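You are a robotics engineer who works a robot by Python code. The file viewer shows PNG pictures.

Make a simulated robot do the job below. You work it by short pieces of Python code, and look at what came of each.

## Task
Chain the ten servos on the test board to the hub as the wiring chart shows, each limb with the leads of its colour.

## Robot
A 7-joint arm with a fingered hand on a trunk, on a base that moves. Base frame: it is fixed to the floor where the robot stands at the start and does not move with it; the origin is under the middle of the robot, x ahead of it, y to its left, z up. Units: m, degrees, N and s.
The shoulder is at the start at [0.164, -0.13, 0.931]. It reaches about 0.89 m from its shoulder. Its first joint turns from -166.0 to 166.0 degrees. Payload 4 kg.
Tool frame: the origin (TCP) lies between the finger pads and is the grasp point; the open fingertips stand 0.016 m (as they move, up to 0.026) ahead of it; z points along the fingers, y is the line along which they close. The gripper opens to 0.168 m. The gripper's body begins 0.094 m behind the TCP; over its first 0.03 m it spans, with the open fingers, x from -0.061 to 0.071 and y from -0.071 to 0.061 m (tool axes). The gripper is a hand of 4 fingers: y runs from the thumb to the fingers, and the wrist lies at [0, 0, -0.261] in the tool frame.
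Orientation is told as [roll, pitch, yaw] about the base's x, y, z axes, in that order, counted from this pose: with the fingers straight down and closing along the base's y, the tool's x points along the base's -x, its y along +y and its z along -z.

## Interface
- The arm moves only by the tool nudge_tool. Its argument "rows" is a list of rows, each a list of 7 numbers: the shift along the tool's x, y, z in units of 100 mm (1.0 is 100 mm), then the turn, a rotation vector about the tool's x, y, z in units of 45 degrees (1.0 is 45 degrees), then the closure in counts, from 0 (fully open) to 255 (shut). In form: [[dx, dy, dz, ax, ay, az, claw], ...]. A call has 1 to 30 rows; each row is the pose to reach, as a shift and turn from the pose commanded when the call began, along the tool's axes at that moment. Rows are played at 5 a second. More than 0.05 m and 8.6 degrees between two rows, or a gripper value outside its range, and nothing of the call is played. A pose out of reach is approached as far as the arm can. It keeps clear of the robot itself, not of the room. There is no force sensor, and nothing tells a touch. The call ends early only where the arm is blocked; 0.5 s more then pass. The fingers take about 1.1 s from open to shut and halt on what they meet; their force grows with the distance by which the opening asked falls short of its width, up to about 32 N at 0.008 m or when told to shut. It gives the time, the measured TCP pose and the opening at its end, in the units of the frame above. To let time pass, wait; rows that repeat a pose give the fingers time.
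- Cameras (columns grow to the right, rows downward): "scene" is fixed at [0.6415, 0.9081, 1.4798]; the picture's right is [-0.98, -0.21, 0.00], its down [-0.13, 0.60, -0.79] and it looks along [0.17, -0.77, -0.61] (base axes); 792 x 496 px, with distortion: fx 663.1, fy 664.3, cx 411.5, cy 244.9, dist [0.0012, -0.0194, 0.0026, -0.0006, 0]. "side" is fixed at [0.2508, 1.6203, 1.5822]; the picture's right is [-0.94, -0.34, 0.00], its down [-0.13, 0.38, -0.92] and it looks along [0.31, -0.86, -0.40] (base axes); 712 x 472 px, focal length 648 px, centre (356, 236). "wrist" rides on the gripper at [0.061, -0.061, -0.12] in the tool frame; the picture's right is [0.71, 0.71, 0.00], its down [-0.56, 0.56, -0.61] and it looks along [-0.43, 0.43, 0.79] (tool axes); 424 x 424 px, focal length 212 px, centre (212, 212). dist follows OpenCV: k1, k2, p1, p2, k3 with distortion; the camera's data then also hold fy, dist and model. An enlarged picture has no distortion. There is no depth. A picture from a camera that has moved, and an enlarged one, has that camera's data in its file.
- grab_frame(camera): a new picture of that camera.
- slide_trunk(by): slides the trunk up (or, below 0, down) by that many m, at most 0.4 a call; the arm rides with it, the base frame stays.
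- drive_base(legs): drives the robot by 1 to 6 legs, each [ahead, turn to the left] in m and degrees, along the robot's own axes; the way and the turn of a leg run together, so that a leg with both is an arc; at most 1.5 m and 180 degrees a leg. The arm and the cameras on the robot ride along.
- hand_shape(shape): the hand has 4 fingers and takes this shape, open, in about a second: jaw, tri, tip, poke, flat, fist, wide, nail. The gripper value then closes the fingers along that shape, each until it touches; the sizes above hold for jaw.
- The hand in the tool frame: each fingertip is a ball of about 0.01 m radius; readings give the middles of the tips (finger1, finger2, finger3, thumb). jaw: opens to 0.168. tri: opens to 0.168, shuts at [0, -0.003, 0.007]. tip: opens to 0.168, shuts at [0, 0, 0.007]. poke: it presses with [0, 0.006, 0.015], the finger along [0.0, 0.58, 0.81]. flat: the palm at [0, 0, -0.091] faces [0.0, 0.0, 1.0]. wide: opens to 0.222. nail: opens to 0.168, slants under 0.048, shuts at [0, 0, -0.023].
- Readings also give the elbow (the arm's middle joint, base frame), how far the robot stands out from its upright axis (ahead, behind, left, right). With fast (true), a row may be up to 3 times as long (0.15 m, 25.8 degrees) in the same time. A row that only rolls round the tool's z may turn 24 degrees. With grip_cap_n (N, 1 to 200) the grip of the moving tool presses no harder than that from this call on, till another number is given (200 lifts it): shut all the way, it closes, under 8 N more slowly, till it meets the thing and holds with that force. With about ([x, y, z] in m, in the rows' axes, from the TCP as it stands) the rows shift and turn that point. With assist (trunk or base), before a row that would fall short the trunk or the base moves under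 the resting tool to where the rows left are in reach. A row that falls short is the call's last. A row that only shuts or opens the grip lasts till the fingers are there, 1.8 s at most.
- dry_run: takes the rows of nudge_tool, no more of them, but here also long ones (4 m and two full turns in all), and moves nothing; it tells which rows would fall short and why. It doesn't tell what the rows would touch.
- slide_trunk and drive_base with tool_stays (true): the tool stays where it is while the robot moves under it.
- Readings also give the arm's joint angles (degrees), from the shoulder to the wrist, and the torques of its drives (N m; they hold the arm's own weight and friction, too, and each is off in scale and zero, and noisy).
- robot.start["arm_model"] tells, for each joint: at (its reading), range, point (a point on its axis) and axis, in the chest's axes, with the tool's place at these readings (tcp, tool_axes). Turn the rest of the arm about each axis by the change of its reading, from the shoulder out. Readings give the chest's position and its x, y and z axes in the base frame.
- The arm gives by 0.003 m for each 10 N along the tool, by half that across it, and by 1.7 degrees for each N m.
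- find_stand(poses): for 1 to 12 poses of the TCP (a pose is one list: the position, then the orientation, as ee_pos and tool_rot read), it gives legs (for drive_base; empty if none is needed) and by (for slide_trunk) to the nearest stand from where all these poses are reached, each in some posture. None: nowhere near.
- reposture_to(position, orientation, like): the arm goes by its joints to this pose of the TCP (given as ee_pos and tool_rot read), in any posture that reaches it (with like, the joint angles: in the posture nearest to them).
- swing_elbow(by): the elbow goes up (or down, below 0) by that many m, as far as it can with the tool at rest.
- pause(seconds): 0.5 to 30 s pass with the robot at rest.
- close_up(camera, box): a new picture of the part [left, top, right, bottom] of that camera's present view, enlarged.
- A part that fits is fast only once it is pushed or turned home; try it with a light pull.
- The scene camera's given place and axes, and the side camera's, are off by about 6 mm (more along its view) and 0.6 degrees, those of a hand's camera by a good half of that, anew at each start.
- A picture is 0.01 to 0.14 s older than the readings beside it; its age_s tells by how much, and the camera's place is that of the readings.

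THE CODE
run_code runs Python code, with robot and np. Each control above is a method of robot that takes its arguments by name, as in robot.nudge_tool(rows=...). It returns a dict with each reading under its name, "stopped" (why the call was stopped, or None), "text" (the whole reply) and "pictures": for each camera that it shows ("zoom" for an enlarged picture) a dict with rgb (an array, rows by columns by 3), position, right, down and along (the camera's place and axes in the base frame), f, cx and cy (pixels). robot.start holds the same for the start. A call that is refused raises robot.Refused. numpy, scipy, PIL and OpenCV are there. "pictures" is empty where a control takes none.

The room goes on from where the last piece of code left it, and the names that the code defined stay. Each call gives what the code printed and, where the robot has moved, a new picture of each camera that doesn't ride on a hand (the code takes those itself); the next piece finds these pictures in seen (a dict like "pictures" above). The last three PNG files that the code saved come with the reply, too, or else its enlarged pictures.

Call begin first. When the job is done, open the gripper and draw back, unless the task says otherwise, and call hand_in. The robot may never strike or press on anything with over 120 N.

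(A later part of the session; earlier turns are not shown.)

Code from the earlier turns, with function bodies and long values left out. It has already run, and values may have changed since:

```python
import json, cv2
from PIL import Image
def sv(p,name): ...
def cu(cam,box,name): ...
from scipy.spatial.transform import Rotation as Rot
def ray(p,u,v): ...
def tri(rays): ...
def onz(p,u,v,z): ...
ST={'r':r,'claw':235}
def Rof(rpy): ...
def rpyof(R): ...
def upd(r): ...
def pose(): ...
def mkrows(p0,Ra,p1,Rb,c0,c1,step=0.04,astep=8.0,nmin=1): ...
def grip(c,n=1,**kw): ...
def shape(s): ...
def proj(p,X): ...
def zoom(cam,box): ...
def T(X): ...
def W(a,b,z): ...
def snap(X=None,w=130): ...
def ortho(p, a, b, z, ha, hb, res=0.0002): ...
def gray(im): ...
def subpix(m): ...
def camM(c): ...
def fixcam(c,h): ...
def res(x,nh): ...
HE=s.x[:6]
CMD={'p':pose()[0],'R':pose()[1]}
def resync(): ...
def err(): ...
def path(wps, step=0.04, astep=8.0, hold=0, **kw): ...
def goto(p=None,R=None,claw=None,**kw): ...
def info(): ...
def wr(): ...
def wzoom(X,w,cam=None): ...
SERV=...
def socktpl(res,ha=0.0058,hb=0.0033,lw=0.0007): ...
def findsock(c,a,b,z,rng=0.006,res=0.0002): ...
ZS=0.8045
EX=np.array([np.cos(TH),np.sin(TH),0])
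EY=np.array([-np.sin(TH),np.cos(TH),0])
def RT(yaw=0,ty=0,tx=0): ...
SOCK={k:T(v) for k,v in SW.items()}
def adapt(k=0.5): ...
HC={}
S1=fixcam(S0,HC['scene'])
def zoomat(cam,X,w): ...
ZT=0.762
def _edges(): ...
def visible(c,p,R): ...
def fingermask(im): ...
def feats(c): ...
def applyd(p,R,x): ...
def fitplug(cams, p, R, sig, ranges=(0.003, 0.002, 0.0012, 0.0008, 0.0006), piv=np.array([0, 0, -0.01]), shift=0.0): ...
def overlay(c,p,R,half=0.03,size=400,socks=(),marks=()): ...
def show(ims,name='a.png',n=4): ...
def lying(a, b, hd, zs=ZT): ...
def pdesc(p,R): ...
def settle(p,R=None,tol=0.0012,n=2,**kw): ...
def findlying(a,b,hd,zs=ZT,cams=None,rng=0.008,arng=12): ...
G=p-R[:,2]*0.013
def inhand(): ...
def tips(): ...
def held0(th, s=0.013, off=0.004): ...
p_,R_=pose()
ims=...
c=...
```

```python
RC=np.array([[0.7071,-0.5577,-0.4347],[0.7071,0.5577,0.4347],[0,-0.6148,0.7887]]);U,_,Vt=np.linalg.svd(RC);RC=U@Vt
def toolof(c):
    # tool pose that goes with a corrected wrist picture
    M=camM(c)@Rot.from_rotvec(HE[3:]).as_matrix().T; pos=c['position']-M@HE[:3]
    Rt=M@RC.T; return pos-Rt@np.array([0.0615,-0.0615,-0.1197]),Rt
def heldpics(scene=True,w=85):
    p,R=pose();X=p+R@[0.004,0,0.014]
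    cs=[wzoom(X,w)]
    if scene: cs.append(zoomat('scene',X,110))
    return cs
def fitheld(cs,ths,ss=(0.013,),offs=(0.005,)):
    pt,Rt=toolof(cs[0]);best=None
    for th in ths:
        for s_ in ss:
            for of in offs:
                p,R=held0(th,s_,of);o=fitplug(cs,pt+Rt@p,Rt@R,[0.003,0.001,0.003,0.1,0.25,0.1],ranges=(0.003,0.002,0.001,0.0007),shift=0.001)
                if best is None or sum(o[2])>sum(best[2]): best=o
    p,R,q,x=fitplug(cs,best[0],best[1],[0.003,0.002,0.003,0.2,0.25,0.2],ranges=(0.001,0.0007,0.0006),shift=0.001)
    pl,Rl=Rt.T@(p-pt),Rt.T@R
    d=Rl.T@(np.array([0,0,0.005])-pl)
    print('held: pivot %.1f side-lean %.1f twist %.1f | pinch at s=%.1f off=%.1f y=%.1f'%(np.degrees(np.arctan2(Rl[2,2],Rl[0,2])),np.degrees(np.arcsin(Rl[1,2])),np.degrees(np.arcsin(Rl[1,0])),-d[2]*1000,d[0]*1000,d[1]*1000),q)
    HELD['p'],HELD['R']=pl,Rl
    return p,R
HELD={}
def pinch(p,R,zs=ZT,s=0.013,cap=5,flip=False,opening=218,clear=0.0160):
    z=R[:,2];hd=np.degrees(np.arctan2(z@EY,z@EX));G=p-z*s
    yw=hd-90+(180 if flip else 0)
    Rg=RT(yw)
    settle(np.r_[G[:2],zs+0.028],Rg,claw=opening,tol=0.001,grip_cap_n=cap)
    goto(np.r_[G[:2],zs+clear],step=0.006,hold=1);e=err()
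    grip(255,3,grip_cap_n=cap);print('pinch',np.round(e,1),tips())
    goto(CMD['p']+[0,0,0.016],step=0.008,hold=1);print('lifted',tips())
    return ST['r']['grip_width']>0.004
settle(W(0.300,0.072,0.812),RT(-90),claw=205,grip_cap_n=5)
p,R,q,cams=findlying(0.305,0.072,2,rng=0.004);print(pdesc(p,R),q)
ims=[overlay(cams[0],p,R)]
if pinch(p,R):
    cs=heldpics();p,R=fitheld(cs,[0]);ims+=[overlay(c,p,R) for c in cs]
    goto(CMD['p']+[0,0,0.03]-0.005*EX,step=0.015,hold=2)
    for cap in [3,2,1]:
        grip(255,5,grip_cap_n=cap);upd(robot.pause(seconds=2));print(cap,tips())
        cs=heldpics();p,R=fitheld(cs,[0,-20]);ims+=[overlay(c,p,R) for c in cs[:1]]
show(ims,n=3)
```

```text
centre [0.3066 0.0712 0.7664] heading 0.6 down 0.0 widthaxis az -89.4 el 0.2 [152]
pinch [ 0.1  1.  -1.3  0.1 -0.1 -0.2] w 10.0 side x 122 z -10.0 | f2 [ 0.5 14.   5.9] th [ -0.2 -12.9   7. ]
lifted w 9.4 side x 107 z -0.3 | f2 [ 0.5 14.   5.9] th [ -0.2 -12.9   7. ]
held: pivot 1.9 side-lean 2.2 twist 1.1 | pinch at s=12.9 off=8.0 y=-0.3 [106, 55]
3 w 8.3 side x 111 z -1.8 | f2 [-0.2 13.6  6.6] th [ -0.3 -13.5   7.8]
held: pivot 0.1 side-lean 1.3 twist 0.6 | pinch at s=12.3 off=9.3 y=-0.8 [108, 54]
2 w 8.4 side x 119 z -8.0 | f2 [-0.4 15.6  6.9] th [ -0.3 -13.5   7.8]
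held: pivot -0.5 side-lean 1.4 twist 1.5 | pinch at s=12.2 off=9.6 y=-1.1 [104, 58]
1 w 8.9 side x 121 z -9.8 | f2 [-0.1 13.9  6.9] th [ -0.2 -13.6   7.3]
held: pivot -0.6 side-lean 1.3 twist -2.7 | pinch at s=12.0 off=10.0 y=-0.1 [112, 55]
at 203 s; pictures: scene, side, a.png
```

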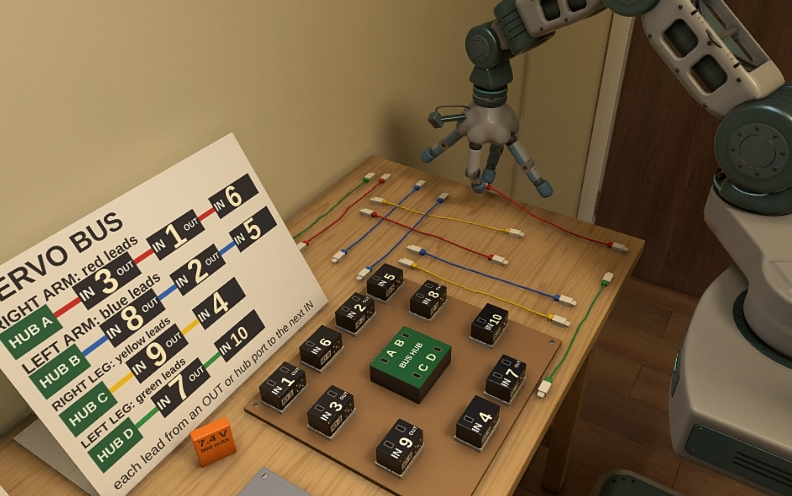

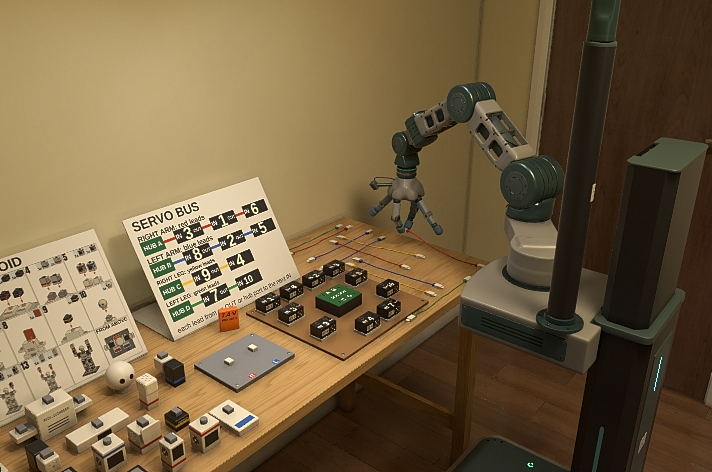

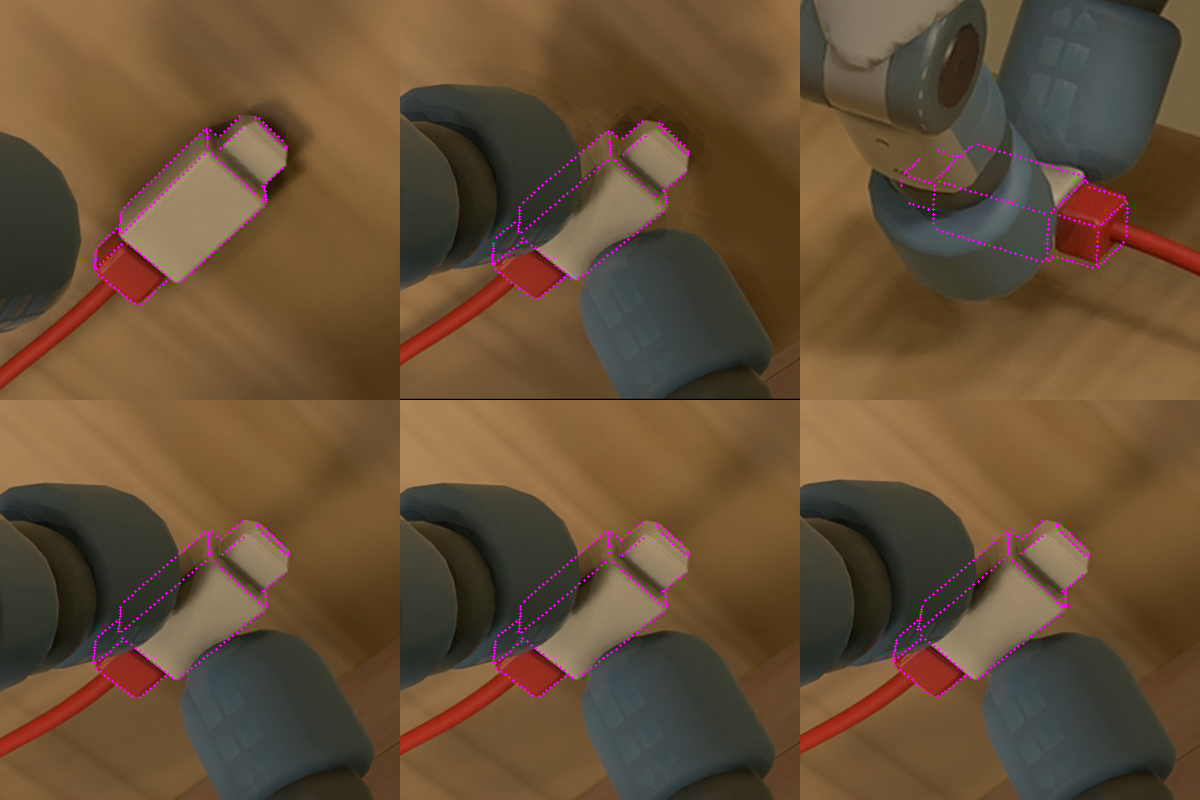

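```python
path([(np.r_[G[:2],0.795],None,None),(np.r_[G[:2],0.7795],None,None)],step=0.015,hold=1)
grip(215,2,grip_cap_n=5)
def hdR(hd,ty=0,tx=0): return RT(hd-90,ty,tx)
def turnpath(p,hd,ty=0,n=None):
    # waypoints that turn through table headings without wrapping
    h0=ST.get('hd',0);n=n or max(1,int(np.ceil(abs(hd-h0)/60)));p0=CMD['p'];ST['hd']=hd
    return [(p0+(np.array(p)-p0)*k/n,hdR(h0+(hd-h0)*k/n,ty*k/n),None) for k in range(1,n+1)]
ST['hd']=0.6
goto(CMD['p']+[0,0,0.08])
a,b,_=T(onz(S1,566,301,ZT+0.005));print(a,b)
path(turnpath(W(a+0.006,b,0.85),180));settle(W(a+0.008,b,0.812),claw=200);info()
p,R,q,cams=findlying(a,b,180,rng=0.004);print(pdesc(p,R),q)
ims=[overlay(cams[0],p,R)]
if pinch(p,R,s=0.011,cap=3):
    cs=heldpics();p,R=fitheld(cs,[0],ss=(0.011,));ims+=[overlay(c,p,R) for c in cs]
show(ims);info()
```

```text
0.06021162812809259 0.24693925243804607
t 212.6 T [0.0688 0.2464 0.8118] err [ 0.6 -0.6 -0.2 -0.   0.   0. ] w 0.0338 q [72.4, -89.6, 20.3, 136.1, 0.0, 23.7, -72.6]
centre [0.0618 0.2446 0.7661] heading -177.7 down 0.1 widthaxis az 92.3 el 0.1 [155]
pinch [ 2.3  2.4  0.1 -0.   0.1  0.3] w 8.1 side x 116 z -5.9 | f2 [ 0.  14.3  7.4] th [ -0.5 -13.    7.2]
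lifted w 8.0 side x 112 z -3.5 | f2 [ 0.  14.3  7.4] th [ -0.5 -13.    7.2]
held: pivot -0.8 side-lean 1.0 twist 0.5 | pinch at s=12.3 off=8.4 y=-0.3 [112, 46]
t 217.1 T [0.0638 0.245  0.7939] err [ 0.8  0.4 -0.1  0.  -0.   0.3] w 0.008 q [71.9, -89.2, 23.5, 137.3, 0.0, 19.3, -74.5]
at 217 s; pictures: scene, side, a.png
```

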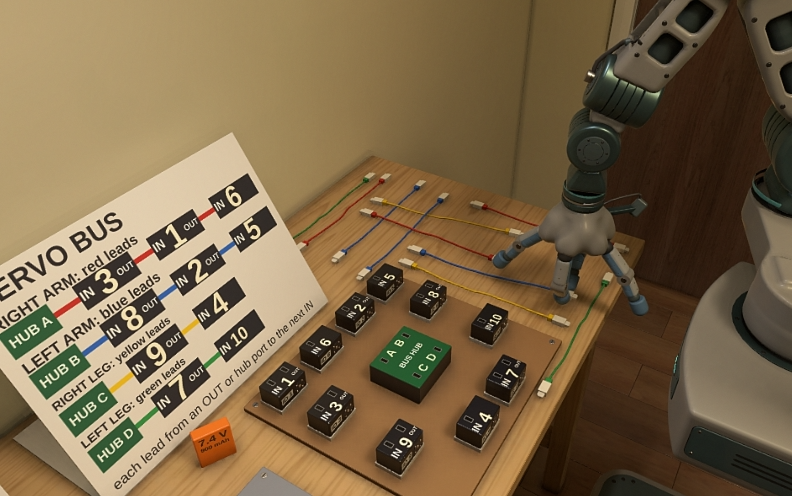

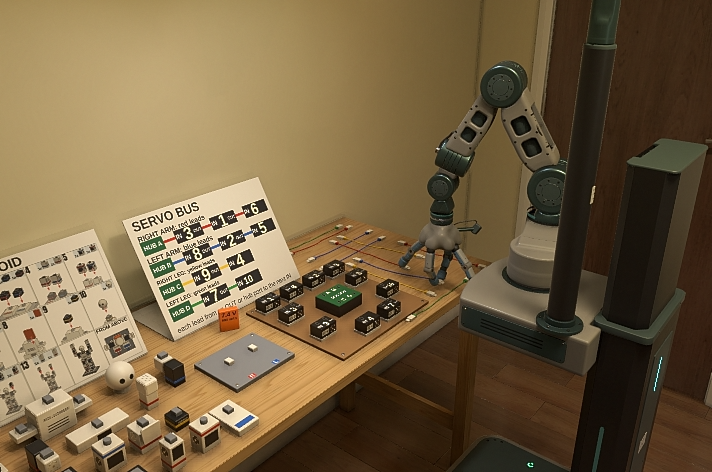

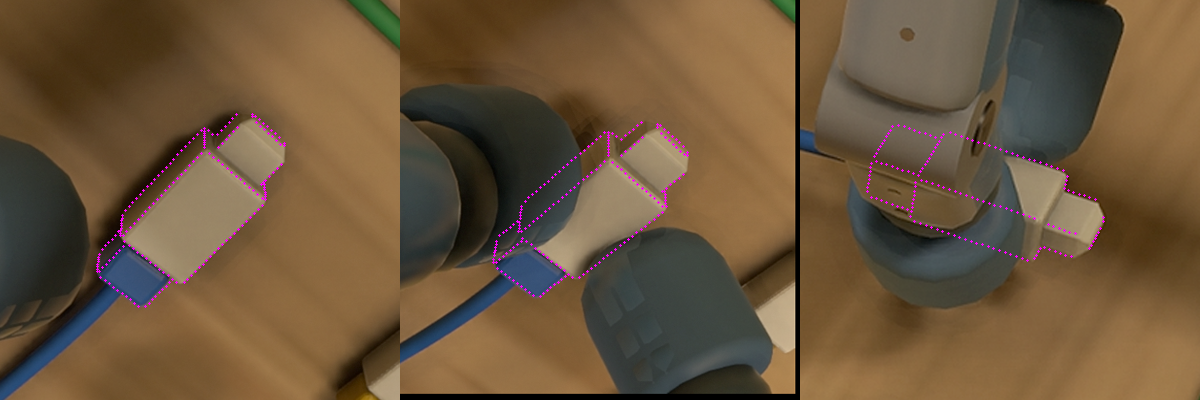

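```python
BOX={}
for n in SERV:
    a,b,_=SOCK[n+'i']; BOX['s'+n]=(a-0.025,a+0.010,b-0.0394,b+0.0127,ZS)
BOX['hub']=(0.1535,0.232,0.460,0.548,ZS)
BOX['board']=(0.033,0.352,0.325,0.682,0.769)
PLUGGED=[]
SIDE={1:(121,-9.8),2:(119,-7.5),3:(111,-2),5:(101,4),0:(124,-12.5)}
def handspheres(cap,op=0.012):
    S=[];sx,sz=SIDE[cap];k=(124-sx)/22
    def seg(p,q,r0,r1,n,tag):
        for t in np.linspace(0,1,n): S.append((np.array(p)*(1-t)+np.array(q)*t,r0*(1-t)+r1*t,tag))
    for s_ in(-1,1):
        tag='front' if s_>0 else 'rear'
        tipc=(s_*(sx-2)/1000,0,(sz-3)/1000);mid=(s_*(89-6*k)/1000,0,(-58+5*k)/1000)
        seg(tipc,mid,.0125,.013,7,tag);seg(mid,(s_*.05,0,-.1),.014,.014,5,tag)
        seg((0,s_*(op/2+0.012),0.003),(0,s_*(0.049+op/3),-0.045),.0125,.014,7,'pinch');seg((0,s_*(0.049+op/3),-0.045),(0,s_*.05,-.1),.014,.014,5,'pinch')
    S.append((np.array([0,0,-.125]),.07,'palm'));S.append((np.array([.068,-.068,-.128]),.028,'cam'))
    return S
def clearance(p,R,cap,op=0.012,skip=()):
    out={}
    B=dict(BOX)
    for k in PLUGGED:
        a,b,_=SOCK[k];B['plug'+k]=(a-.0064,a+.0064,b-.0044,b+.0044,ZS+0.030)
    for c,r,tag in handspheres(cap,op):
        X=T(p+R@c);ds={}
        for n,(a0,a1,b0,b1,z1) in B.items():
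            if n in skip: continue
            d=np.array([max(a0-X[0],X[0]-a1),max(b0-X[1],X[1]-b1),X[2]-z1]); ds[n]=(np.linalg.norm(np.maximum(d,0))+min(d.max(),0))-r
        if tag!='pinch': ds['table']=X[2]-ZT-r
        else: ds.pop('board',None)
        n_=np.array([-0.26,0.135])/np.hypot(.26,.135); dc=(X[0]-0.383)*n_[0]+(X[2]-ZT)*n_[1]
        ds['chart']=np.hypot(max(dc,0),max(0.445-X[1],0))-r
        n=min(ds,key=ds.get)
        if tag not in out or ds[n]<out[tag][0]: out[tag]=(ds[n],n)
    return {k:(round(v[0]*1000,1),v[1]) for k,v in out.items() if v[0]<0.03}
def corner(n,far,left):
    a0,a1,b0,b1,_=BOX[n]; return W(a1 if far else a0,b1 if left else b0,ZS)
def pivpose(apex,hd,th,C0,P0=0.009,ty=0):
    t=np.radians(th);x,u=C0; C=np.array([x*np.cos(t)+u*np.sin(t),0,P0-(-x*np.sin(t)+u*np.cos(t))]);R=hdR(hd,ty)
    return apex-R@C,R
AP=corner('s8',0,1);print(T(AP))
for hd in (130,135,138,141):
    print(hd,clearance(*pivpose(AP,hd,90,(-0.0127,-0.0082)),2))
grip(255,3,grip_cap_n=2);print(tips())
p0,R_=pivpose(AP,137,0,(-0.0127,-0.0082))
ST['hd']=182
path([(CMD['p']+[0,0,0.06]+0.02*EX,None,None)],step=0.02)
path(turnpath(p0+[0,0,0.03],137),step=0.025)
settle(p0+[0,0,0.005]);info();print(tips())
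cs=heldpics();p,R=fitheld(cs,[0],ss=(0.012,));show([overlay(c,p,R,marks=[AP]) for c in cs])
```

```text
[0.2193 0.4057 0.8045]
130 {'rear': (np.float64(20.9), 's5'), 'pinch': (np.float64(5.4), 's8'), 'front': (np.float64(3.7), 'hub')}
135 {'rear': (np.float64(13.3), 's5'), 'pinch': (np.float64(6.0), 's8'), 'front': (np.float64(11.3), 'hub')}
138 {'rear': (np.float64(9.1), 's5'), 'pinch': (np.float64(5.6), 's8'), 'front': (np.float64(15.2), 'hub')}
141 {'rear': (np.float64(5.1), 's5'), 'pinch': (np.float64(5.2), 's8'), 'front': (np.float64(18.7), 'hub')}
w 7.1 side x 114 z -4.9 | f2 [-0.3 14.9  7.1] th [ -0.5 -13.    7.2]
t 223.5 T [0.21   0.4145 0.8263] err [ 0.   0.1 -0.4 -0.  -0.  -0. ] w 0.0067 q [47.5, -79.4, 36.3, 102.5, 0.1, 41.0, -15.0]
w 6.7 side x 115 z -5.6 | f2 [-0.1 14.6  6.7] th [ -0.5 -13.    7.2]
held: pivot -0.2 side-lean 0.7 twist -0.3 | pinch at s=12.2 off=9.2 y=-0.5 [86, 91]
at 223 s; pictures: scene, side, a.png
```

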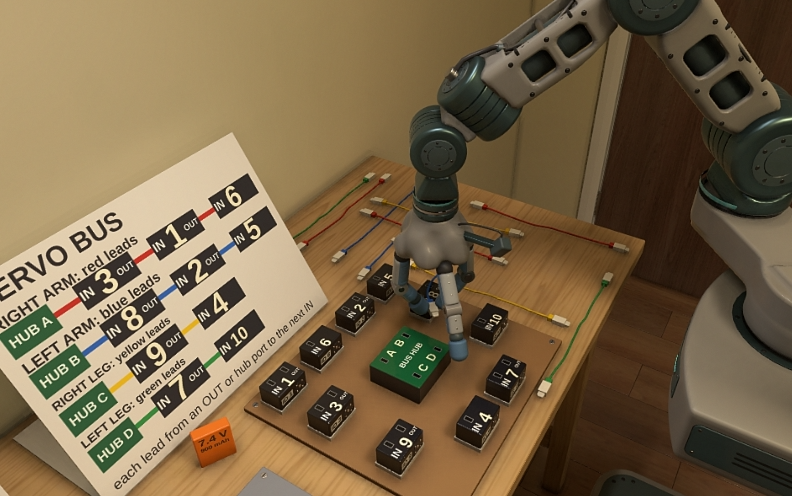

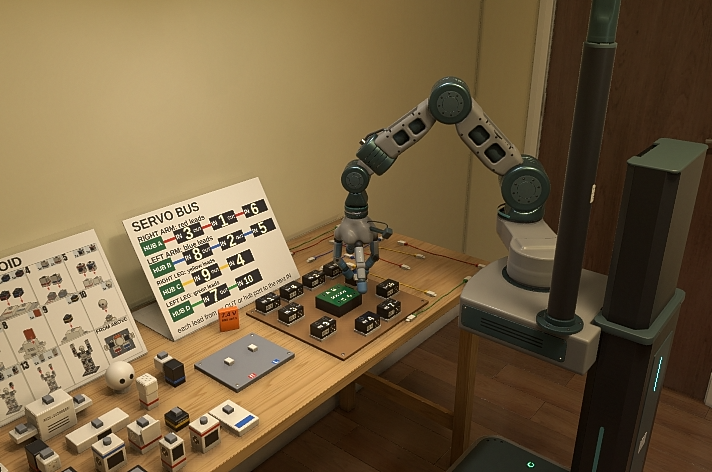

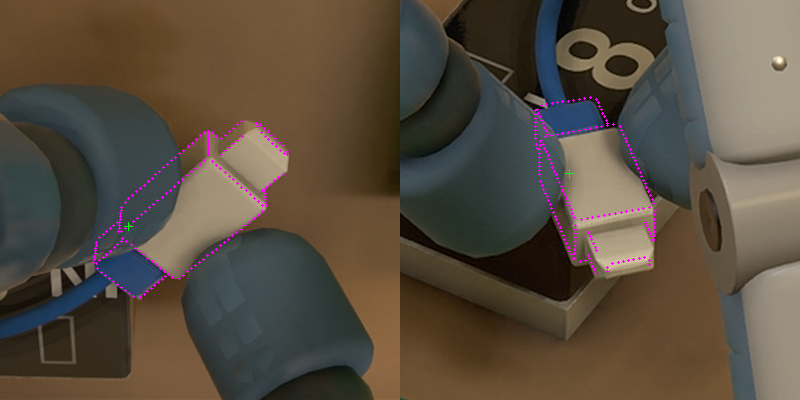

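```python
ims=[];ims2=[];last=0
for th in [0,15,30,45,60,75,88]:
    p1,R1=pivpose(AP,137,th,(-0.0125,-0.0082),P0=0.0097)
    goto(p1,R1,step=0.003,hold=1);print(th,np.round(err()[:3],1),tips())
    cs=heldpics();p,R=fitheld(cs,sorted({last,max(th-10,0),th}),ss=(0.012,));last=round(np.degrees(np.arctan2(HELD['R'][2,2],HELD['R'][0,2])))
    ims.append(overlay(cs[0],p,R,size=300,half=0.025));ims2.append(overlay(cs[1],p,R,size=300,half=0.025))
    if ST['r']['grip_width']<0.003 or (th>=30 and last<th-25): break
show(ims[1:]+ims2[1:],n=len(ims)-1)
```

```text
0 [0.1 0.7 0. ] w 6.7 side x 115 z -5.6 | f2 [-0.1 14.6  6.7] th [ -0.5 -13.    7.2]
held: pivot -0.0 side-lean 0.7 twist -0.4 | pinch at s=12.6 off=8.2 y=0.0 [93, 94]
15 [-0.5  0.2  0.5] w 6.7 side x 115 z -5.6 | f2 [-0.1 14.6  6.7] th [ -0.5 -13.    7.2]
held: pivot 8.6 side-lean 0.2 twist -0.9 | pinch at s=13.1 off=7.8 y=0.1 [92, 97]
30 [-0.8 -0.5 -0.2] w 6.7 side x 115 z -5.6 | f2 [-0.1 14.6  6.7] th [ -0.5 -13.    7.2]
held: pivot 19.8 side-lean 0.2 twist -2.7 | pinch at s=14.0 off=6.7 y=0.6 [94, 86]
45 [-0.6 -1.4 -0.7] w 0.0 side x 121 z -9.6 | f2 [0.1 9.1 7.6] th [ 0.1 -8.2  7.2]
held: pivot 13.2 side-lean 0.4 twist -2.1 | pinch at s=10.1 off=5.5 y=-0.5 [24, 31]
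at 227 s; pictures: scene, side, a.png
```

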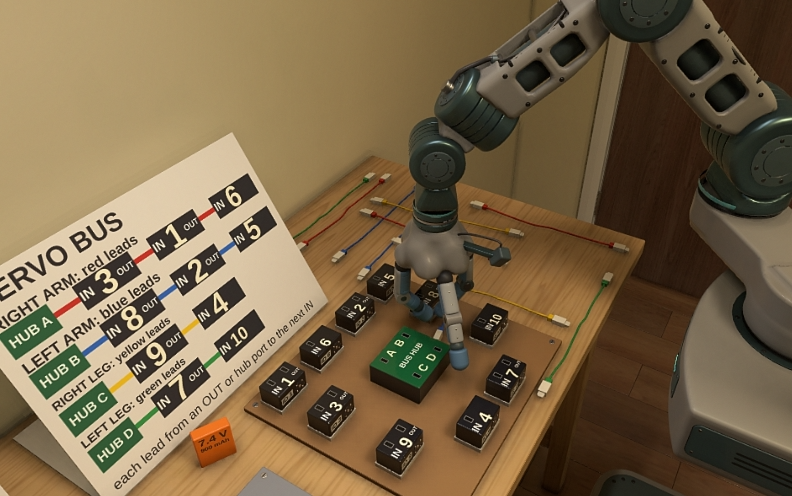

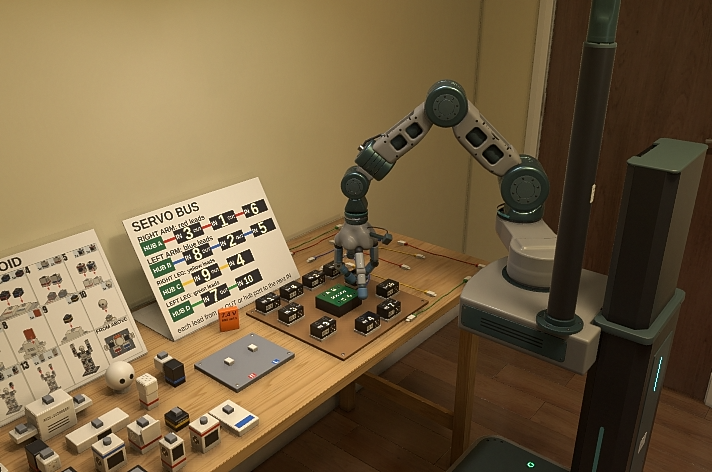

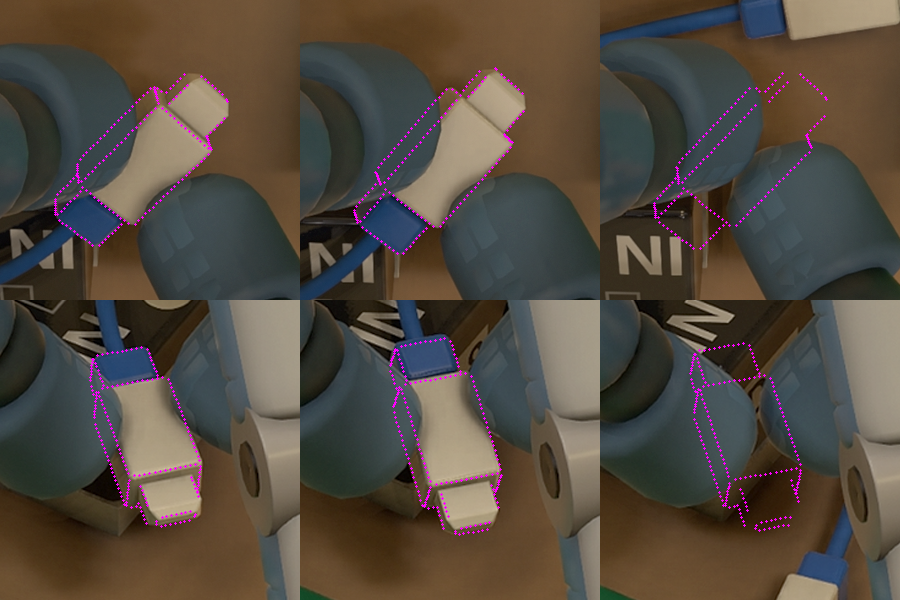

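```python
goto(CMD['p']+[0,0,0.06],step=0.015,claw=215,grip_cap_n=5)
goto(W(0.2,0.40,0.90),hold=2)
c=wr();sv(c,'a.png')
def topmap(c,z=0.772,a=0.22,b=0.40,ha=0.24,hb=0.36,res=0.0008):
    im=ortho(c,a,b,z,ha,hb,res).copy()
    for A in np.arange(-0.1,0.7,0.1):
        y=int((a+ha-A)/res); cv2.line(im,(0,y),(12,y),(255,255,0),1); cv2.putText(im,'%.1f'%A,(14,y+4),0,0.4,(255,255,0),1)
    for B in np.arange(0,1.2,0.1):
        x=int((b+hb-B)/res); cv2.line(im,(x,0),(x,12),(255,255,0),1); cv2.putText(im,'%.1f'%B,(x-10,24),0,0.4,(255,255,0),1)
    return im
Image.fromarray(topmap(c,a=0.22,b=0.38,ha=0.14,hb=0.14,res=0.0005)).save('b.png')
```

```text
at 229 s; pictures: scene, side, a.png, b.png
```

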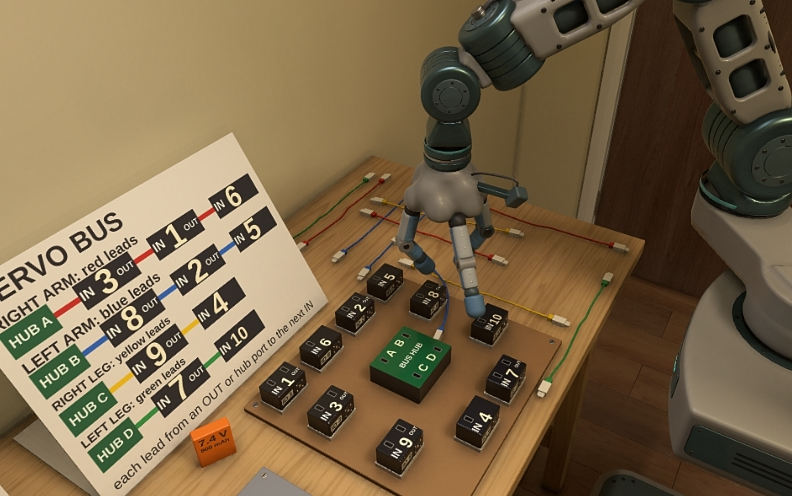

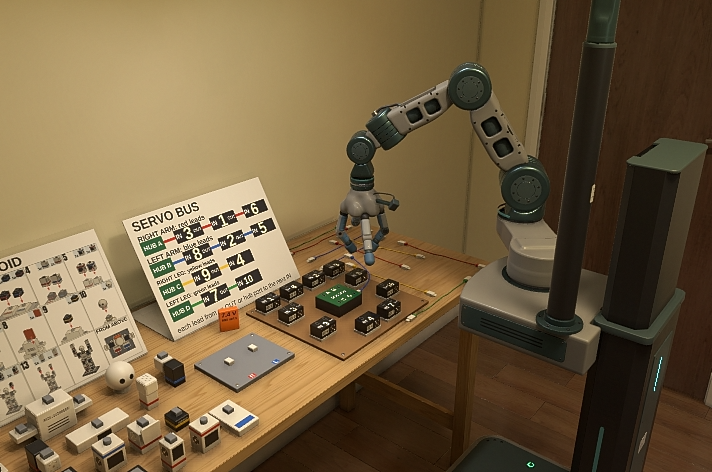

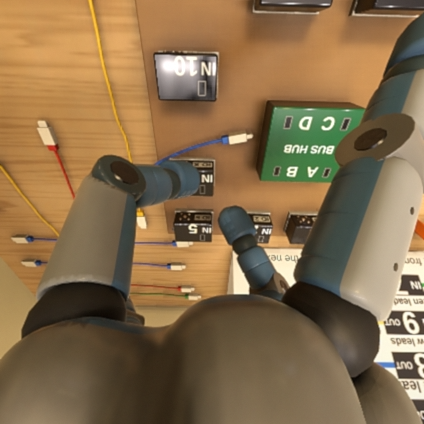

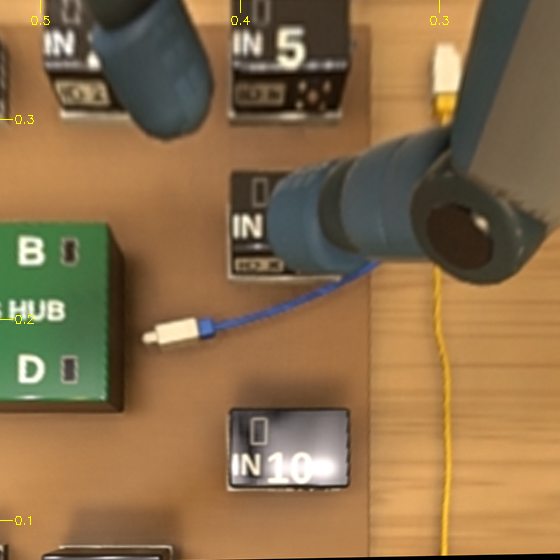

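```python
def scn(box=(230,130,690,496)): return fixcam(zoom('scene',box),HC['scene'])
path(turnpath(W(0.10,0.15,0.98),90),hold=1)
c=scn();Image.fromarray(topmap(c,z=0.768,a=0.29,b=0.36,ha=0.3,hb=0.36,res=0.0008)).save('a.png')
```

```text
at 231 s; pictures: scene, side, a.png
```

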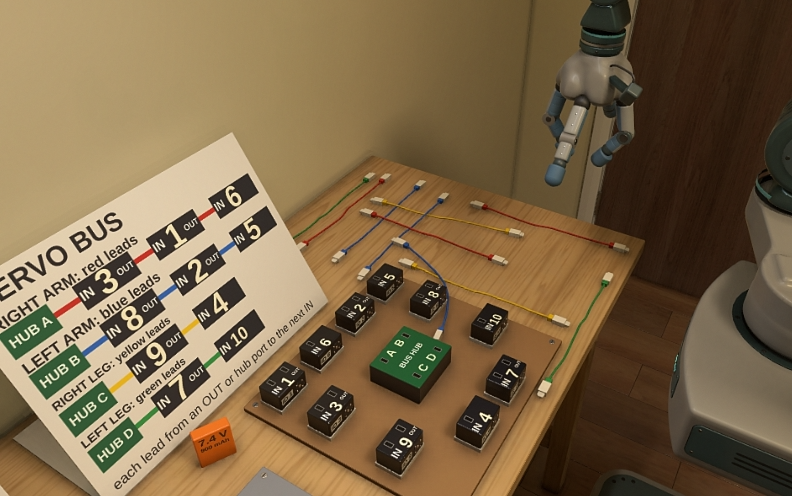

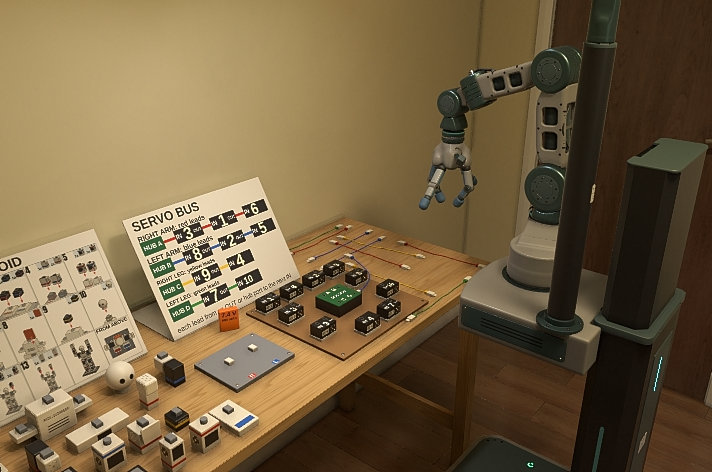

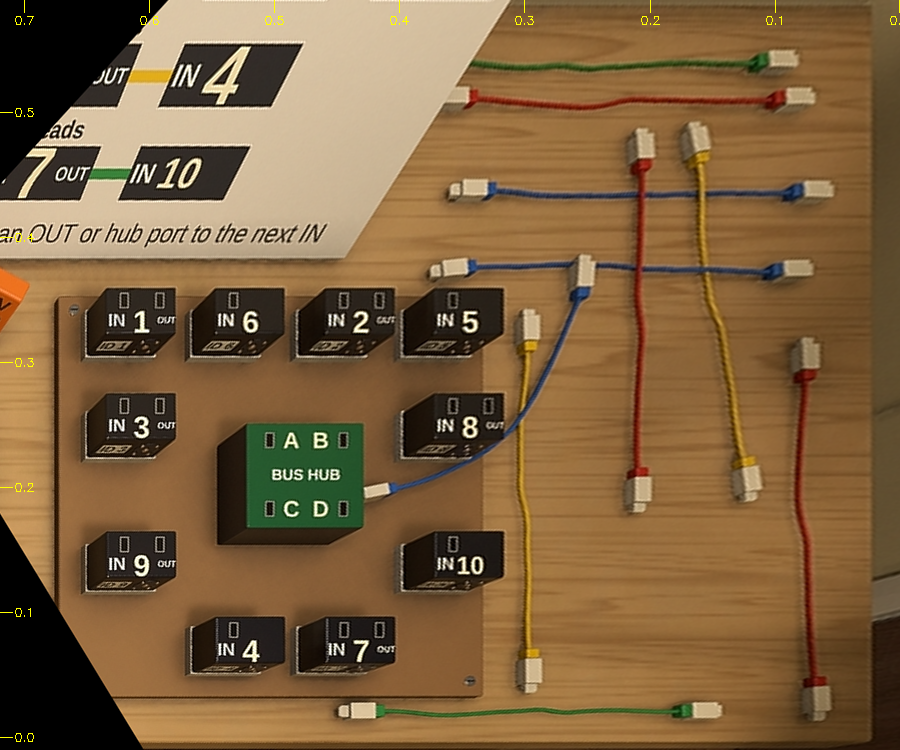

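```python
path(turnpath(W(0.36,0.255,0.87),-8));settle(W(0.364,0.254,0.815),claw=200);info()
cams=[wzoom(W(0.371,0.253,0.768),85),zoomat('scene',W(0.371,0.253,0.768),110)]
def fitfree(cams,a,b,hd,zs,rng=0.004,tilts=(0,),rolls=(0,)):
    best=None
    for da in np.arange(-rng,rng+1e-6,0.004):
        for db in np.arange(-rng,rng+1e-6,0.004):
          for tl in tilts:
           for ro in rolls:
            p,R=lying(a+da,b+db,hd,zs);c_=p-R[:,2]*0.00975;R=R@Rot.from_euler('YZ',[-tl,ro],degrees=True).as_matrix();p=c_+R[:,2]*0.00975
            o=fitplug(cams,p,R,[0.003,0.004,0.004,0.25,0.15,0.1],ranges=(0.003,0.002,0.001),shift=0.001)
            if best is None or sum(o[2])>sum(best[2]): best=o
    p,R,q,x=fitplug(cams,best[0],best[1],[0.002,0.003,0.003,0.1,0.1,0.1],ranges=(0.001,0.0007,0.0006),shift=0.001)
    print(pdesc(p,R),q);return p,R
p,R=fitfree(cams,0.371,0.253,-8,ZT+0.002)
show([overlay(c,p,R) for c in cams])
```

```text
t 236.2 T [0.3622 0.2557 0.8149] err [-1.8  1.7 -0.1 -0.  -0.  -0. ] w 0.0381 q [38.0, -41.7, 51.7, 76.0, 0.0, 52.7, 101.9]
centre [0.3708 0.2518 0.7659] heading -2.3 down -3.2 widthaxis az -92.4 el 2.7 [155, 113]
at 236 s; pictures: scene, side, a.png
```

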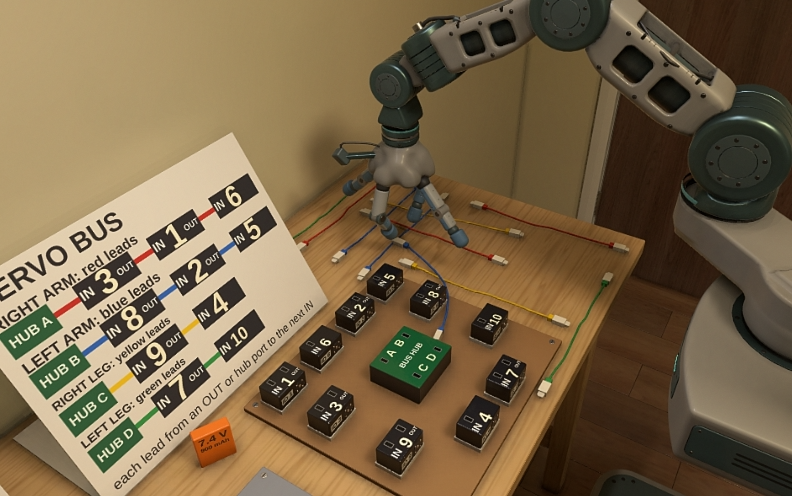

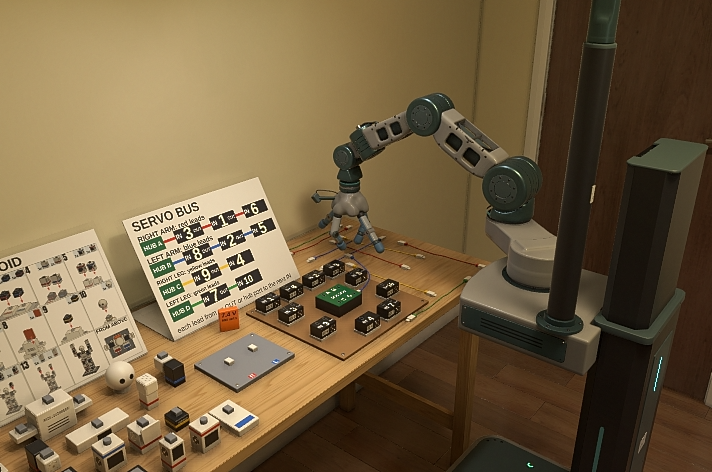

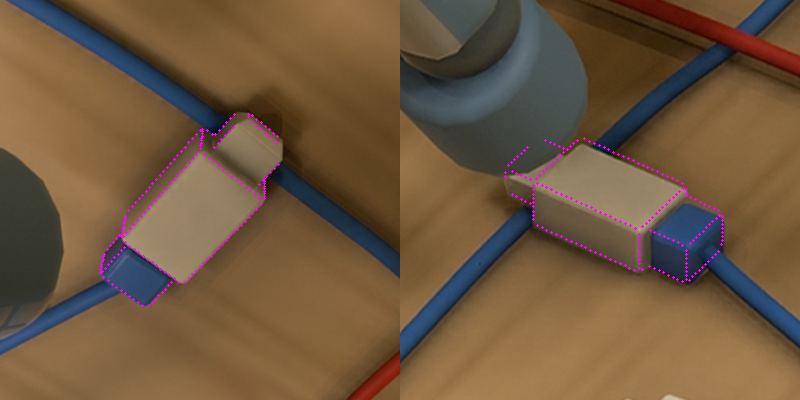

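```python
def pinch(p,R,zs=ZT,s=0.012,cap=3,opening=218,clear=0.0158,hd=None,ty=0):
    z=R[:,2];h=np.degrees(np.arctan2(z@EY,z@EX));G=p-z*s
    h0=ST['hd'] if hd is None else hd;h=h+360*round((h0-h)/360);ST['hd']=h
    Rg=hdR(h,ty);o=-Rg@[0,0,0.007]*[1,1,0]
    settle(np.r_[G[:2],zs+0.027]+o,Rg,claw=opening,tol=0.001,grip_cap_n=cap)
    goto(np.r_[G[:2],zs+0.019]+o,step=0.006,hold=1);adapt(0.6)
    goto(np.r_[G[:2],zs+clear]+o,hold=1);e=err()
    grip(255,2,grip_cap_n=cap);print('pinch',np.round(e,1),tips())
    goto(CMD['p']+[0,0,0.016],step=0.008);print('lifted',tips())
    return ST['r']['grip_width']>0.004
def atapex(apex,hd,x,z,ty=0,y=0):
    R=hdR(hd,ty);return apex-R@[x,y,z],R
if pinch(p,R):
    AP=corner('s5',1,0);hd=-45
    print(clearance(*atapex(AP,hd,-0.002,0.010),3))
    goto(CMD['p']+[0,0,0.045],step=0.02)
    path(turnpath(atapex(AP,hd,-0.002,0.035)[0],hd),step=0.025)
    settle(*atapex(AP,hd,-0.002,0.023),tol=0.0008);info()
    cs=heldpics();p,R=fitheld(cs,[0],ss=(0.012,));ims=[overlay(c,p,R,marks=[AP],size=300,half=0.025) for c in cs]
    for z in (0.017,0.014,0.011):
        goto(*atapex(AP,hd,-0.002,z),step=0.003,hold=1);print(z,np.round(err()[:3],1),tips())
        cs=heldpics();p,R=fitheld(cs,[0,10],ss=(0.012,),offs=(z-0.0114,));ims+=[overlay(c,p,R,marks=[AP],size=300,half=0.025) for c in cs]
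        if ST['r']['grip_width']<0.003: break
    show(ims[::2]+ims[1::2],n=len(ims)//2)
```

```text
pinch [-1.8 -0.9  0.4 -0.1  0.   0.2] w 6.7 side x 124 z -12.9 | f2 [ 0.3 14.5  7.3] th [  0.1 -14.7   6.5]
lifted w 7.3 side x 113 z -3.4 | f2 [-0.1 13.4  7. ] th [ -0.7 -14.7   7.2]
{'rear': (np.float64(15.6), 's8'), 'pinch': (np.float64(3.3), 's5')}
t 245.2 T [0.3335 0.3538 0.829 ] err [-2.2  1.8  1.5  0.1 -0.  -0. ] w 0.0073 q [35.4, -51.0, 47.3, 83.4, 0.0, 49.2, 150.8]
held: pivot 4.9 side-lean 4.1 twist -2.5 | pinch at s=13.2 off=7.4 y=1.4 [68, 71]
0.017 [0.6 0.6 0.5] w 4.4 side x 116 z -5.7 | f2 [ 0.3 12.7  8.5] th [  0.3 -13.4   8. ]
held: pivot -2.4 side-lean 0.0 twist -1.9 | pinch at s=12.0 off=8.8 y=1.0 [102, 62]
0.014 [1.  2.2 2.5] w 4.3 side x 116 z -5.7 | f2 [ 0.3 12.7  8.5] th [  0.3 -13.4   8. ]
held: pivot 10.1 side-lean 4.8 twist -1.0 | pinch at s=13.6 off=7.0 y=1.5 [64, 48]
0.011 [0.6 1.3 5.6] w 4.4 side x 116 z -5.7 | f2 [ 0.3 12.7  8.5] th [  0.3 -13.4   8. ]
held: pivot 7.7 side-lean 3.7 twist -2.0 | pinch at s=13.3 off=5.7 y=1.8 [77, 66]
at 247 s; pictures: scene, side, a.png
```

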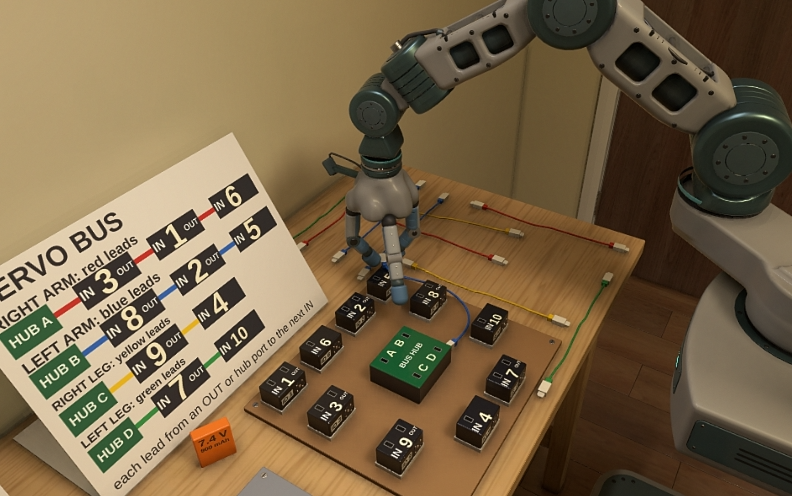

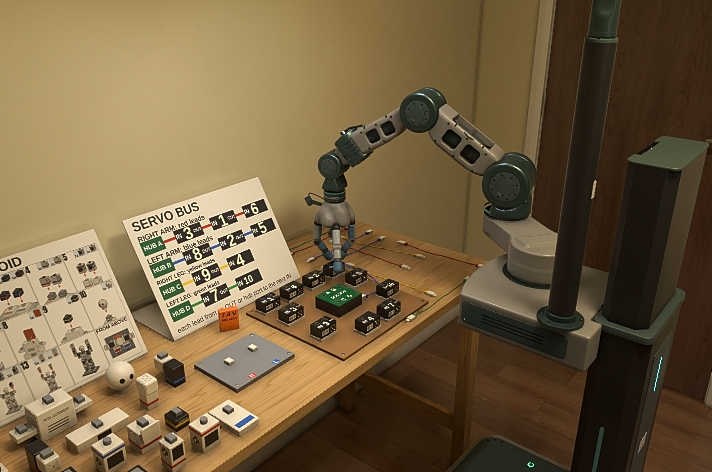

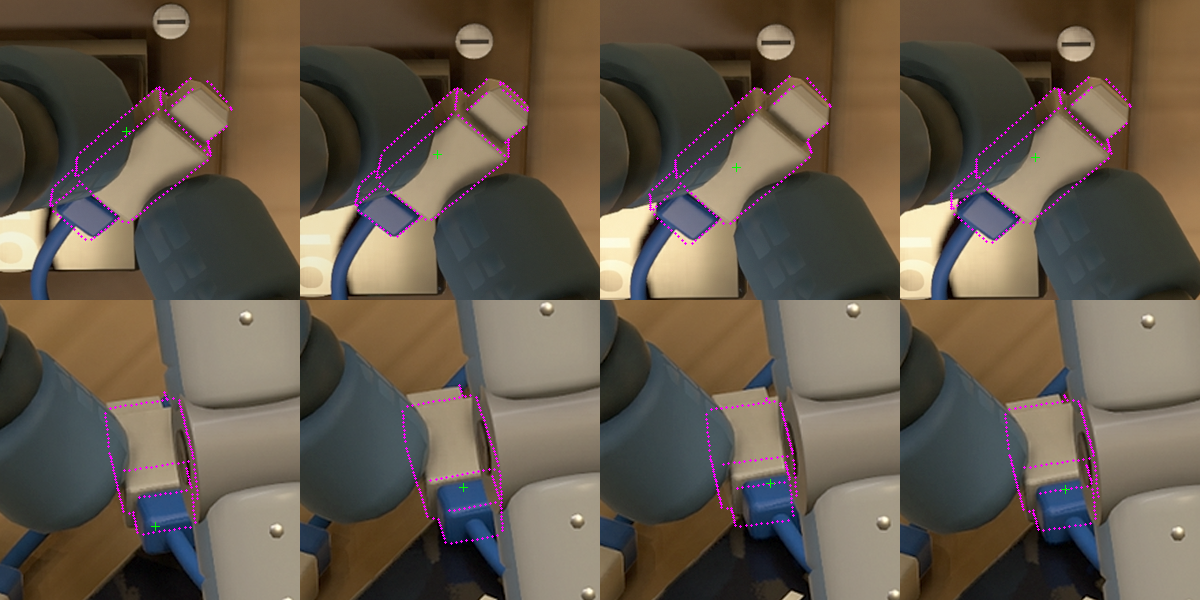

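```python
ims=[]
grip(234,1);print(np.round(err()[:3],1),tips())
cs=heldpics();p,R=fitheld(cs,[0,15,30],ss=(0.012,),offs=(0.0,0.004));ims+=[overlay(c,p,R,marks=[AP],size=400,half=0.025) for c in cs]
show(ims)
```

```text
[-1.3  1.2  0. ] w 14.7 side x 123 z -10.5 | f2 [-0.1 17.4  7.4] th [ -0.1 -17.5   6.7]
held: pivot -2.8 side-lean 3.2 twist 6.8 | pinch at s=12.6 off=-0.2 y=1.6 [32, 63]
at 249 s; pictures: scene, side, a.png
```

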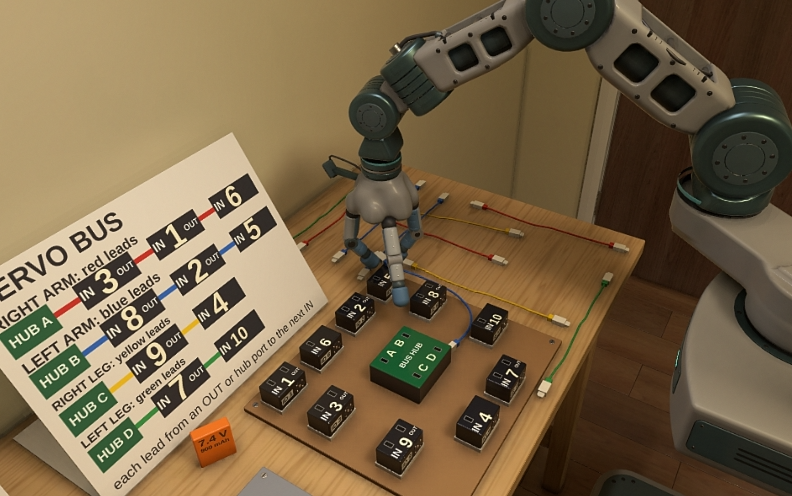

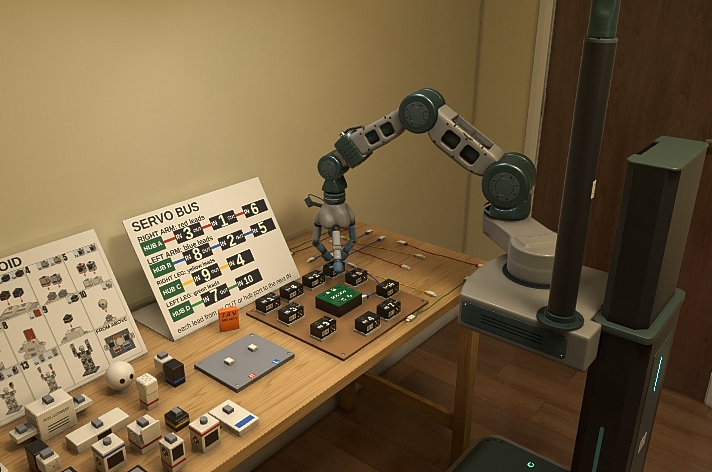

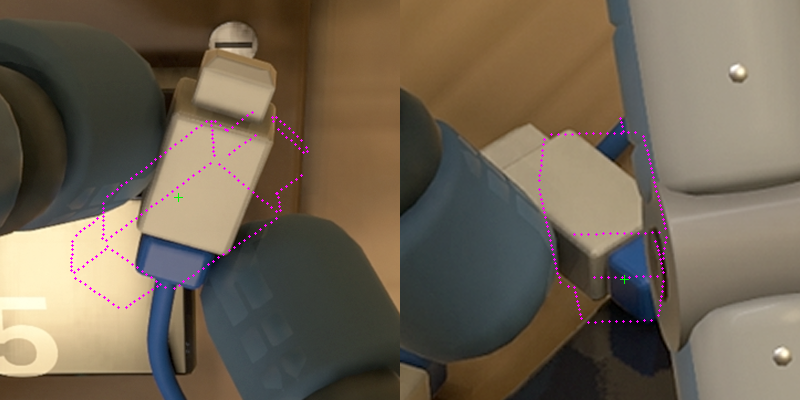

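```python
grip(255,2,grip_cap_n=3);print(np.round(err()[:3],1),tips())
goto(CMD['p']+[0,0,0.004],hold=1);print(tips())
cs=heldpics();p,R=fitheld(cs,[-10,10],ss=(0.012,0.016,0.02),offs=(-0.003,0.001));ims=[overlay(c,p,R,marks=[AP],size=400,half=0.025) for c in cs]
show(ims)
```

```text
[-1.4  1.1  0. ] w 11.9 side x 120 z -8.5 | f2 [-0.8 14.5  6.6] th [ -0.3 -14.8   7.2]
w 10.6 side x 117 z -5.1 | f2 [ 0.3 14.4  7.5] th [ -0.5 -14.    5.7]
held: pivot -3.9 side-lean -17.4 twist -0.4 | pinch at s=19.1 off=2.2 y=-0.6 [119, 83]
at 250 s; pictures: scene, side, a.png
```

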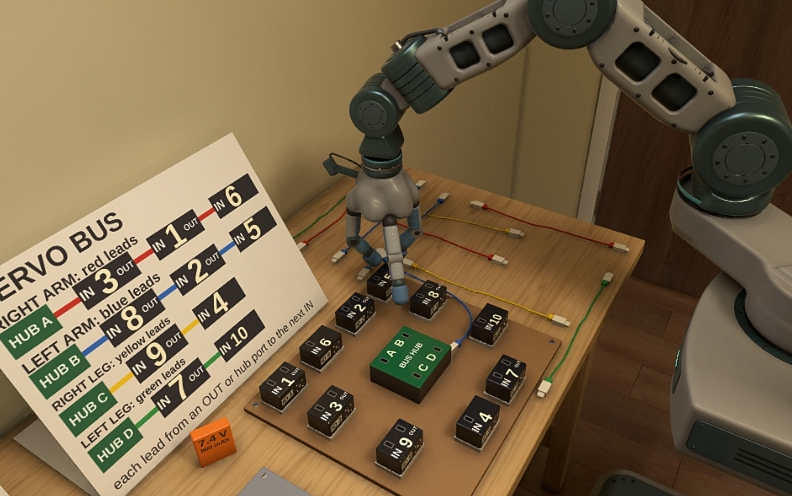

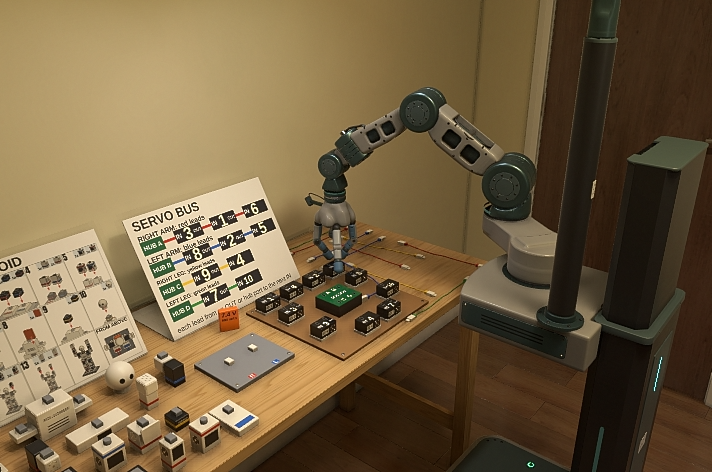

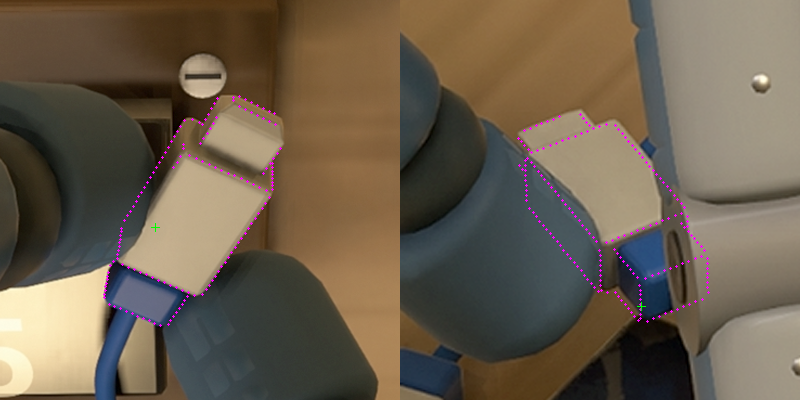

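```python
grip(255,1,grip_cap_n=5)
path([(W(0.31,0.33,0.90),None,None)]+[(W(0.26,0.32,1.02),None,None)],step=0.02)
path(turnpath(W(0.22,0.25,1.06),15),step=0.02,hold=2);print(tips());info()
sv(zoomat('scene',W(0.18,0.26,0.93),420),'a.png')
```

```text
w 10.8 side x 102 z 2.3 | f2 [ 0.  13.9  5.9] th [ -0.5 -14.    5.7]
t 256.2 T [0.2179 0.2513 1.0616] err [-2.1  1.3  1.6 -0.1 -0.1  0.3] w 0.0108 q [50.7, -59.7, 7.8, 95.0, 0.4, 77.2, 84.1]
at 257 s; pictures: scene, side, a.png
```

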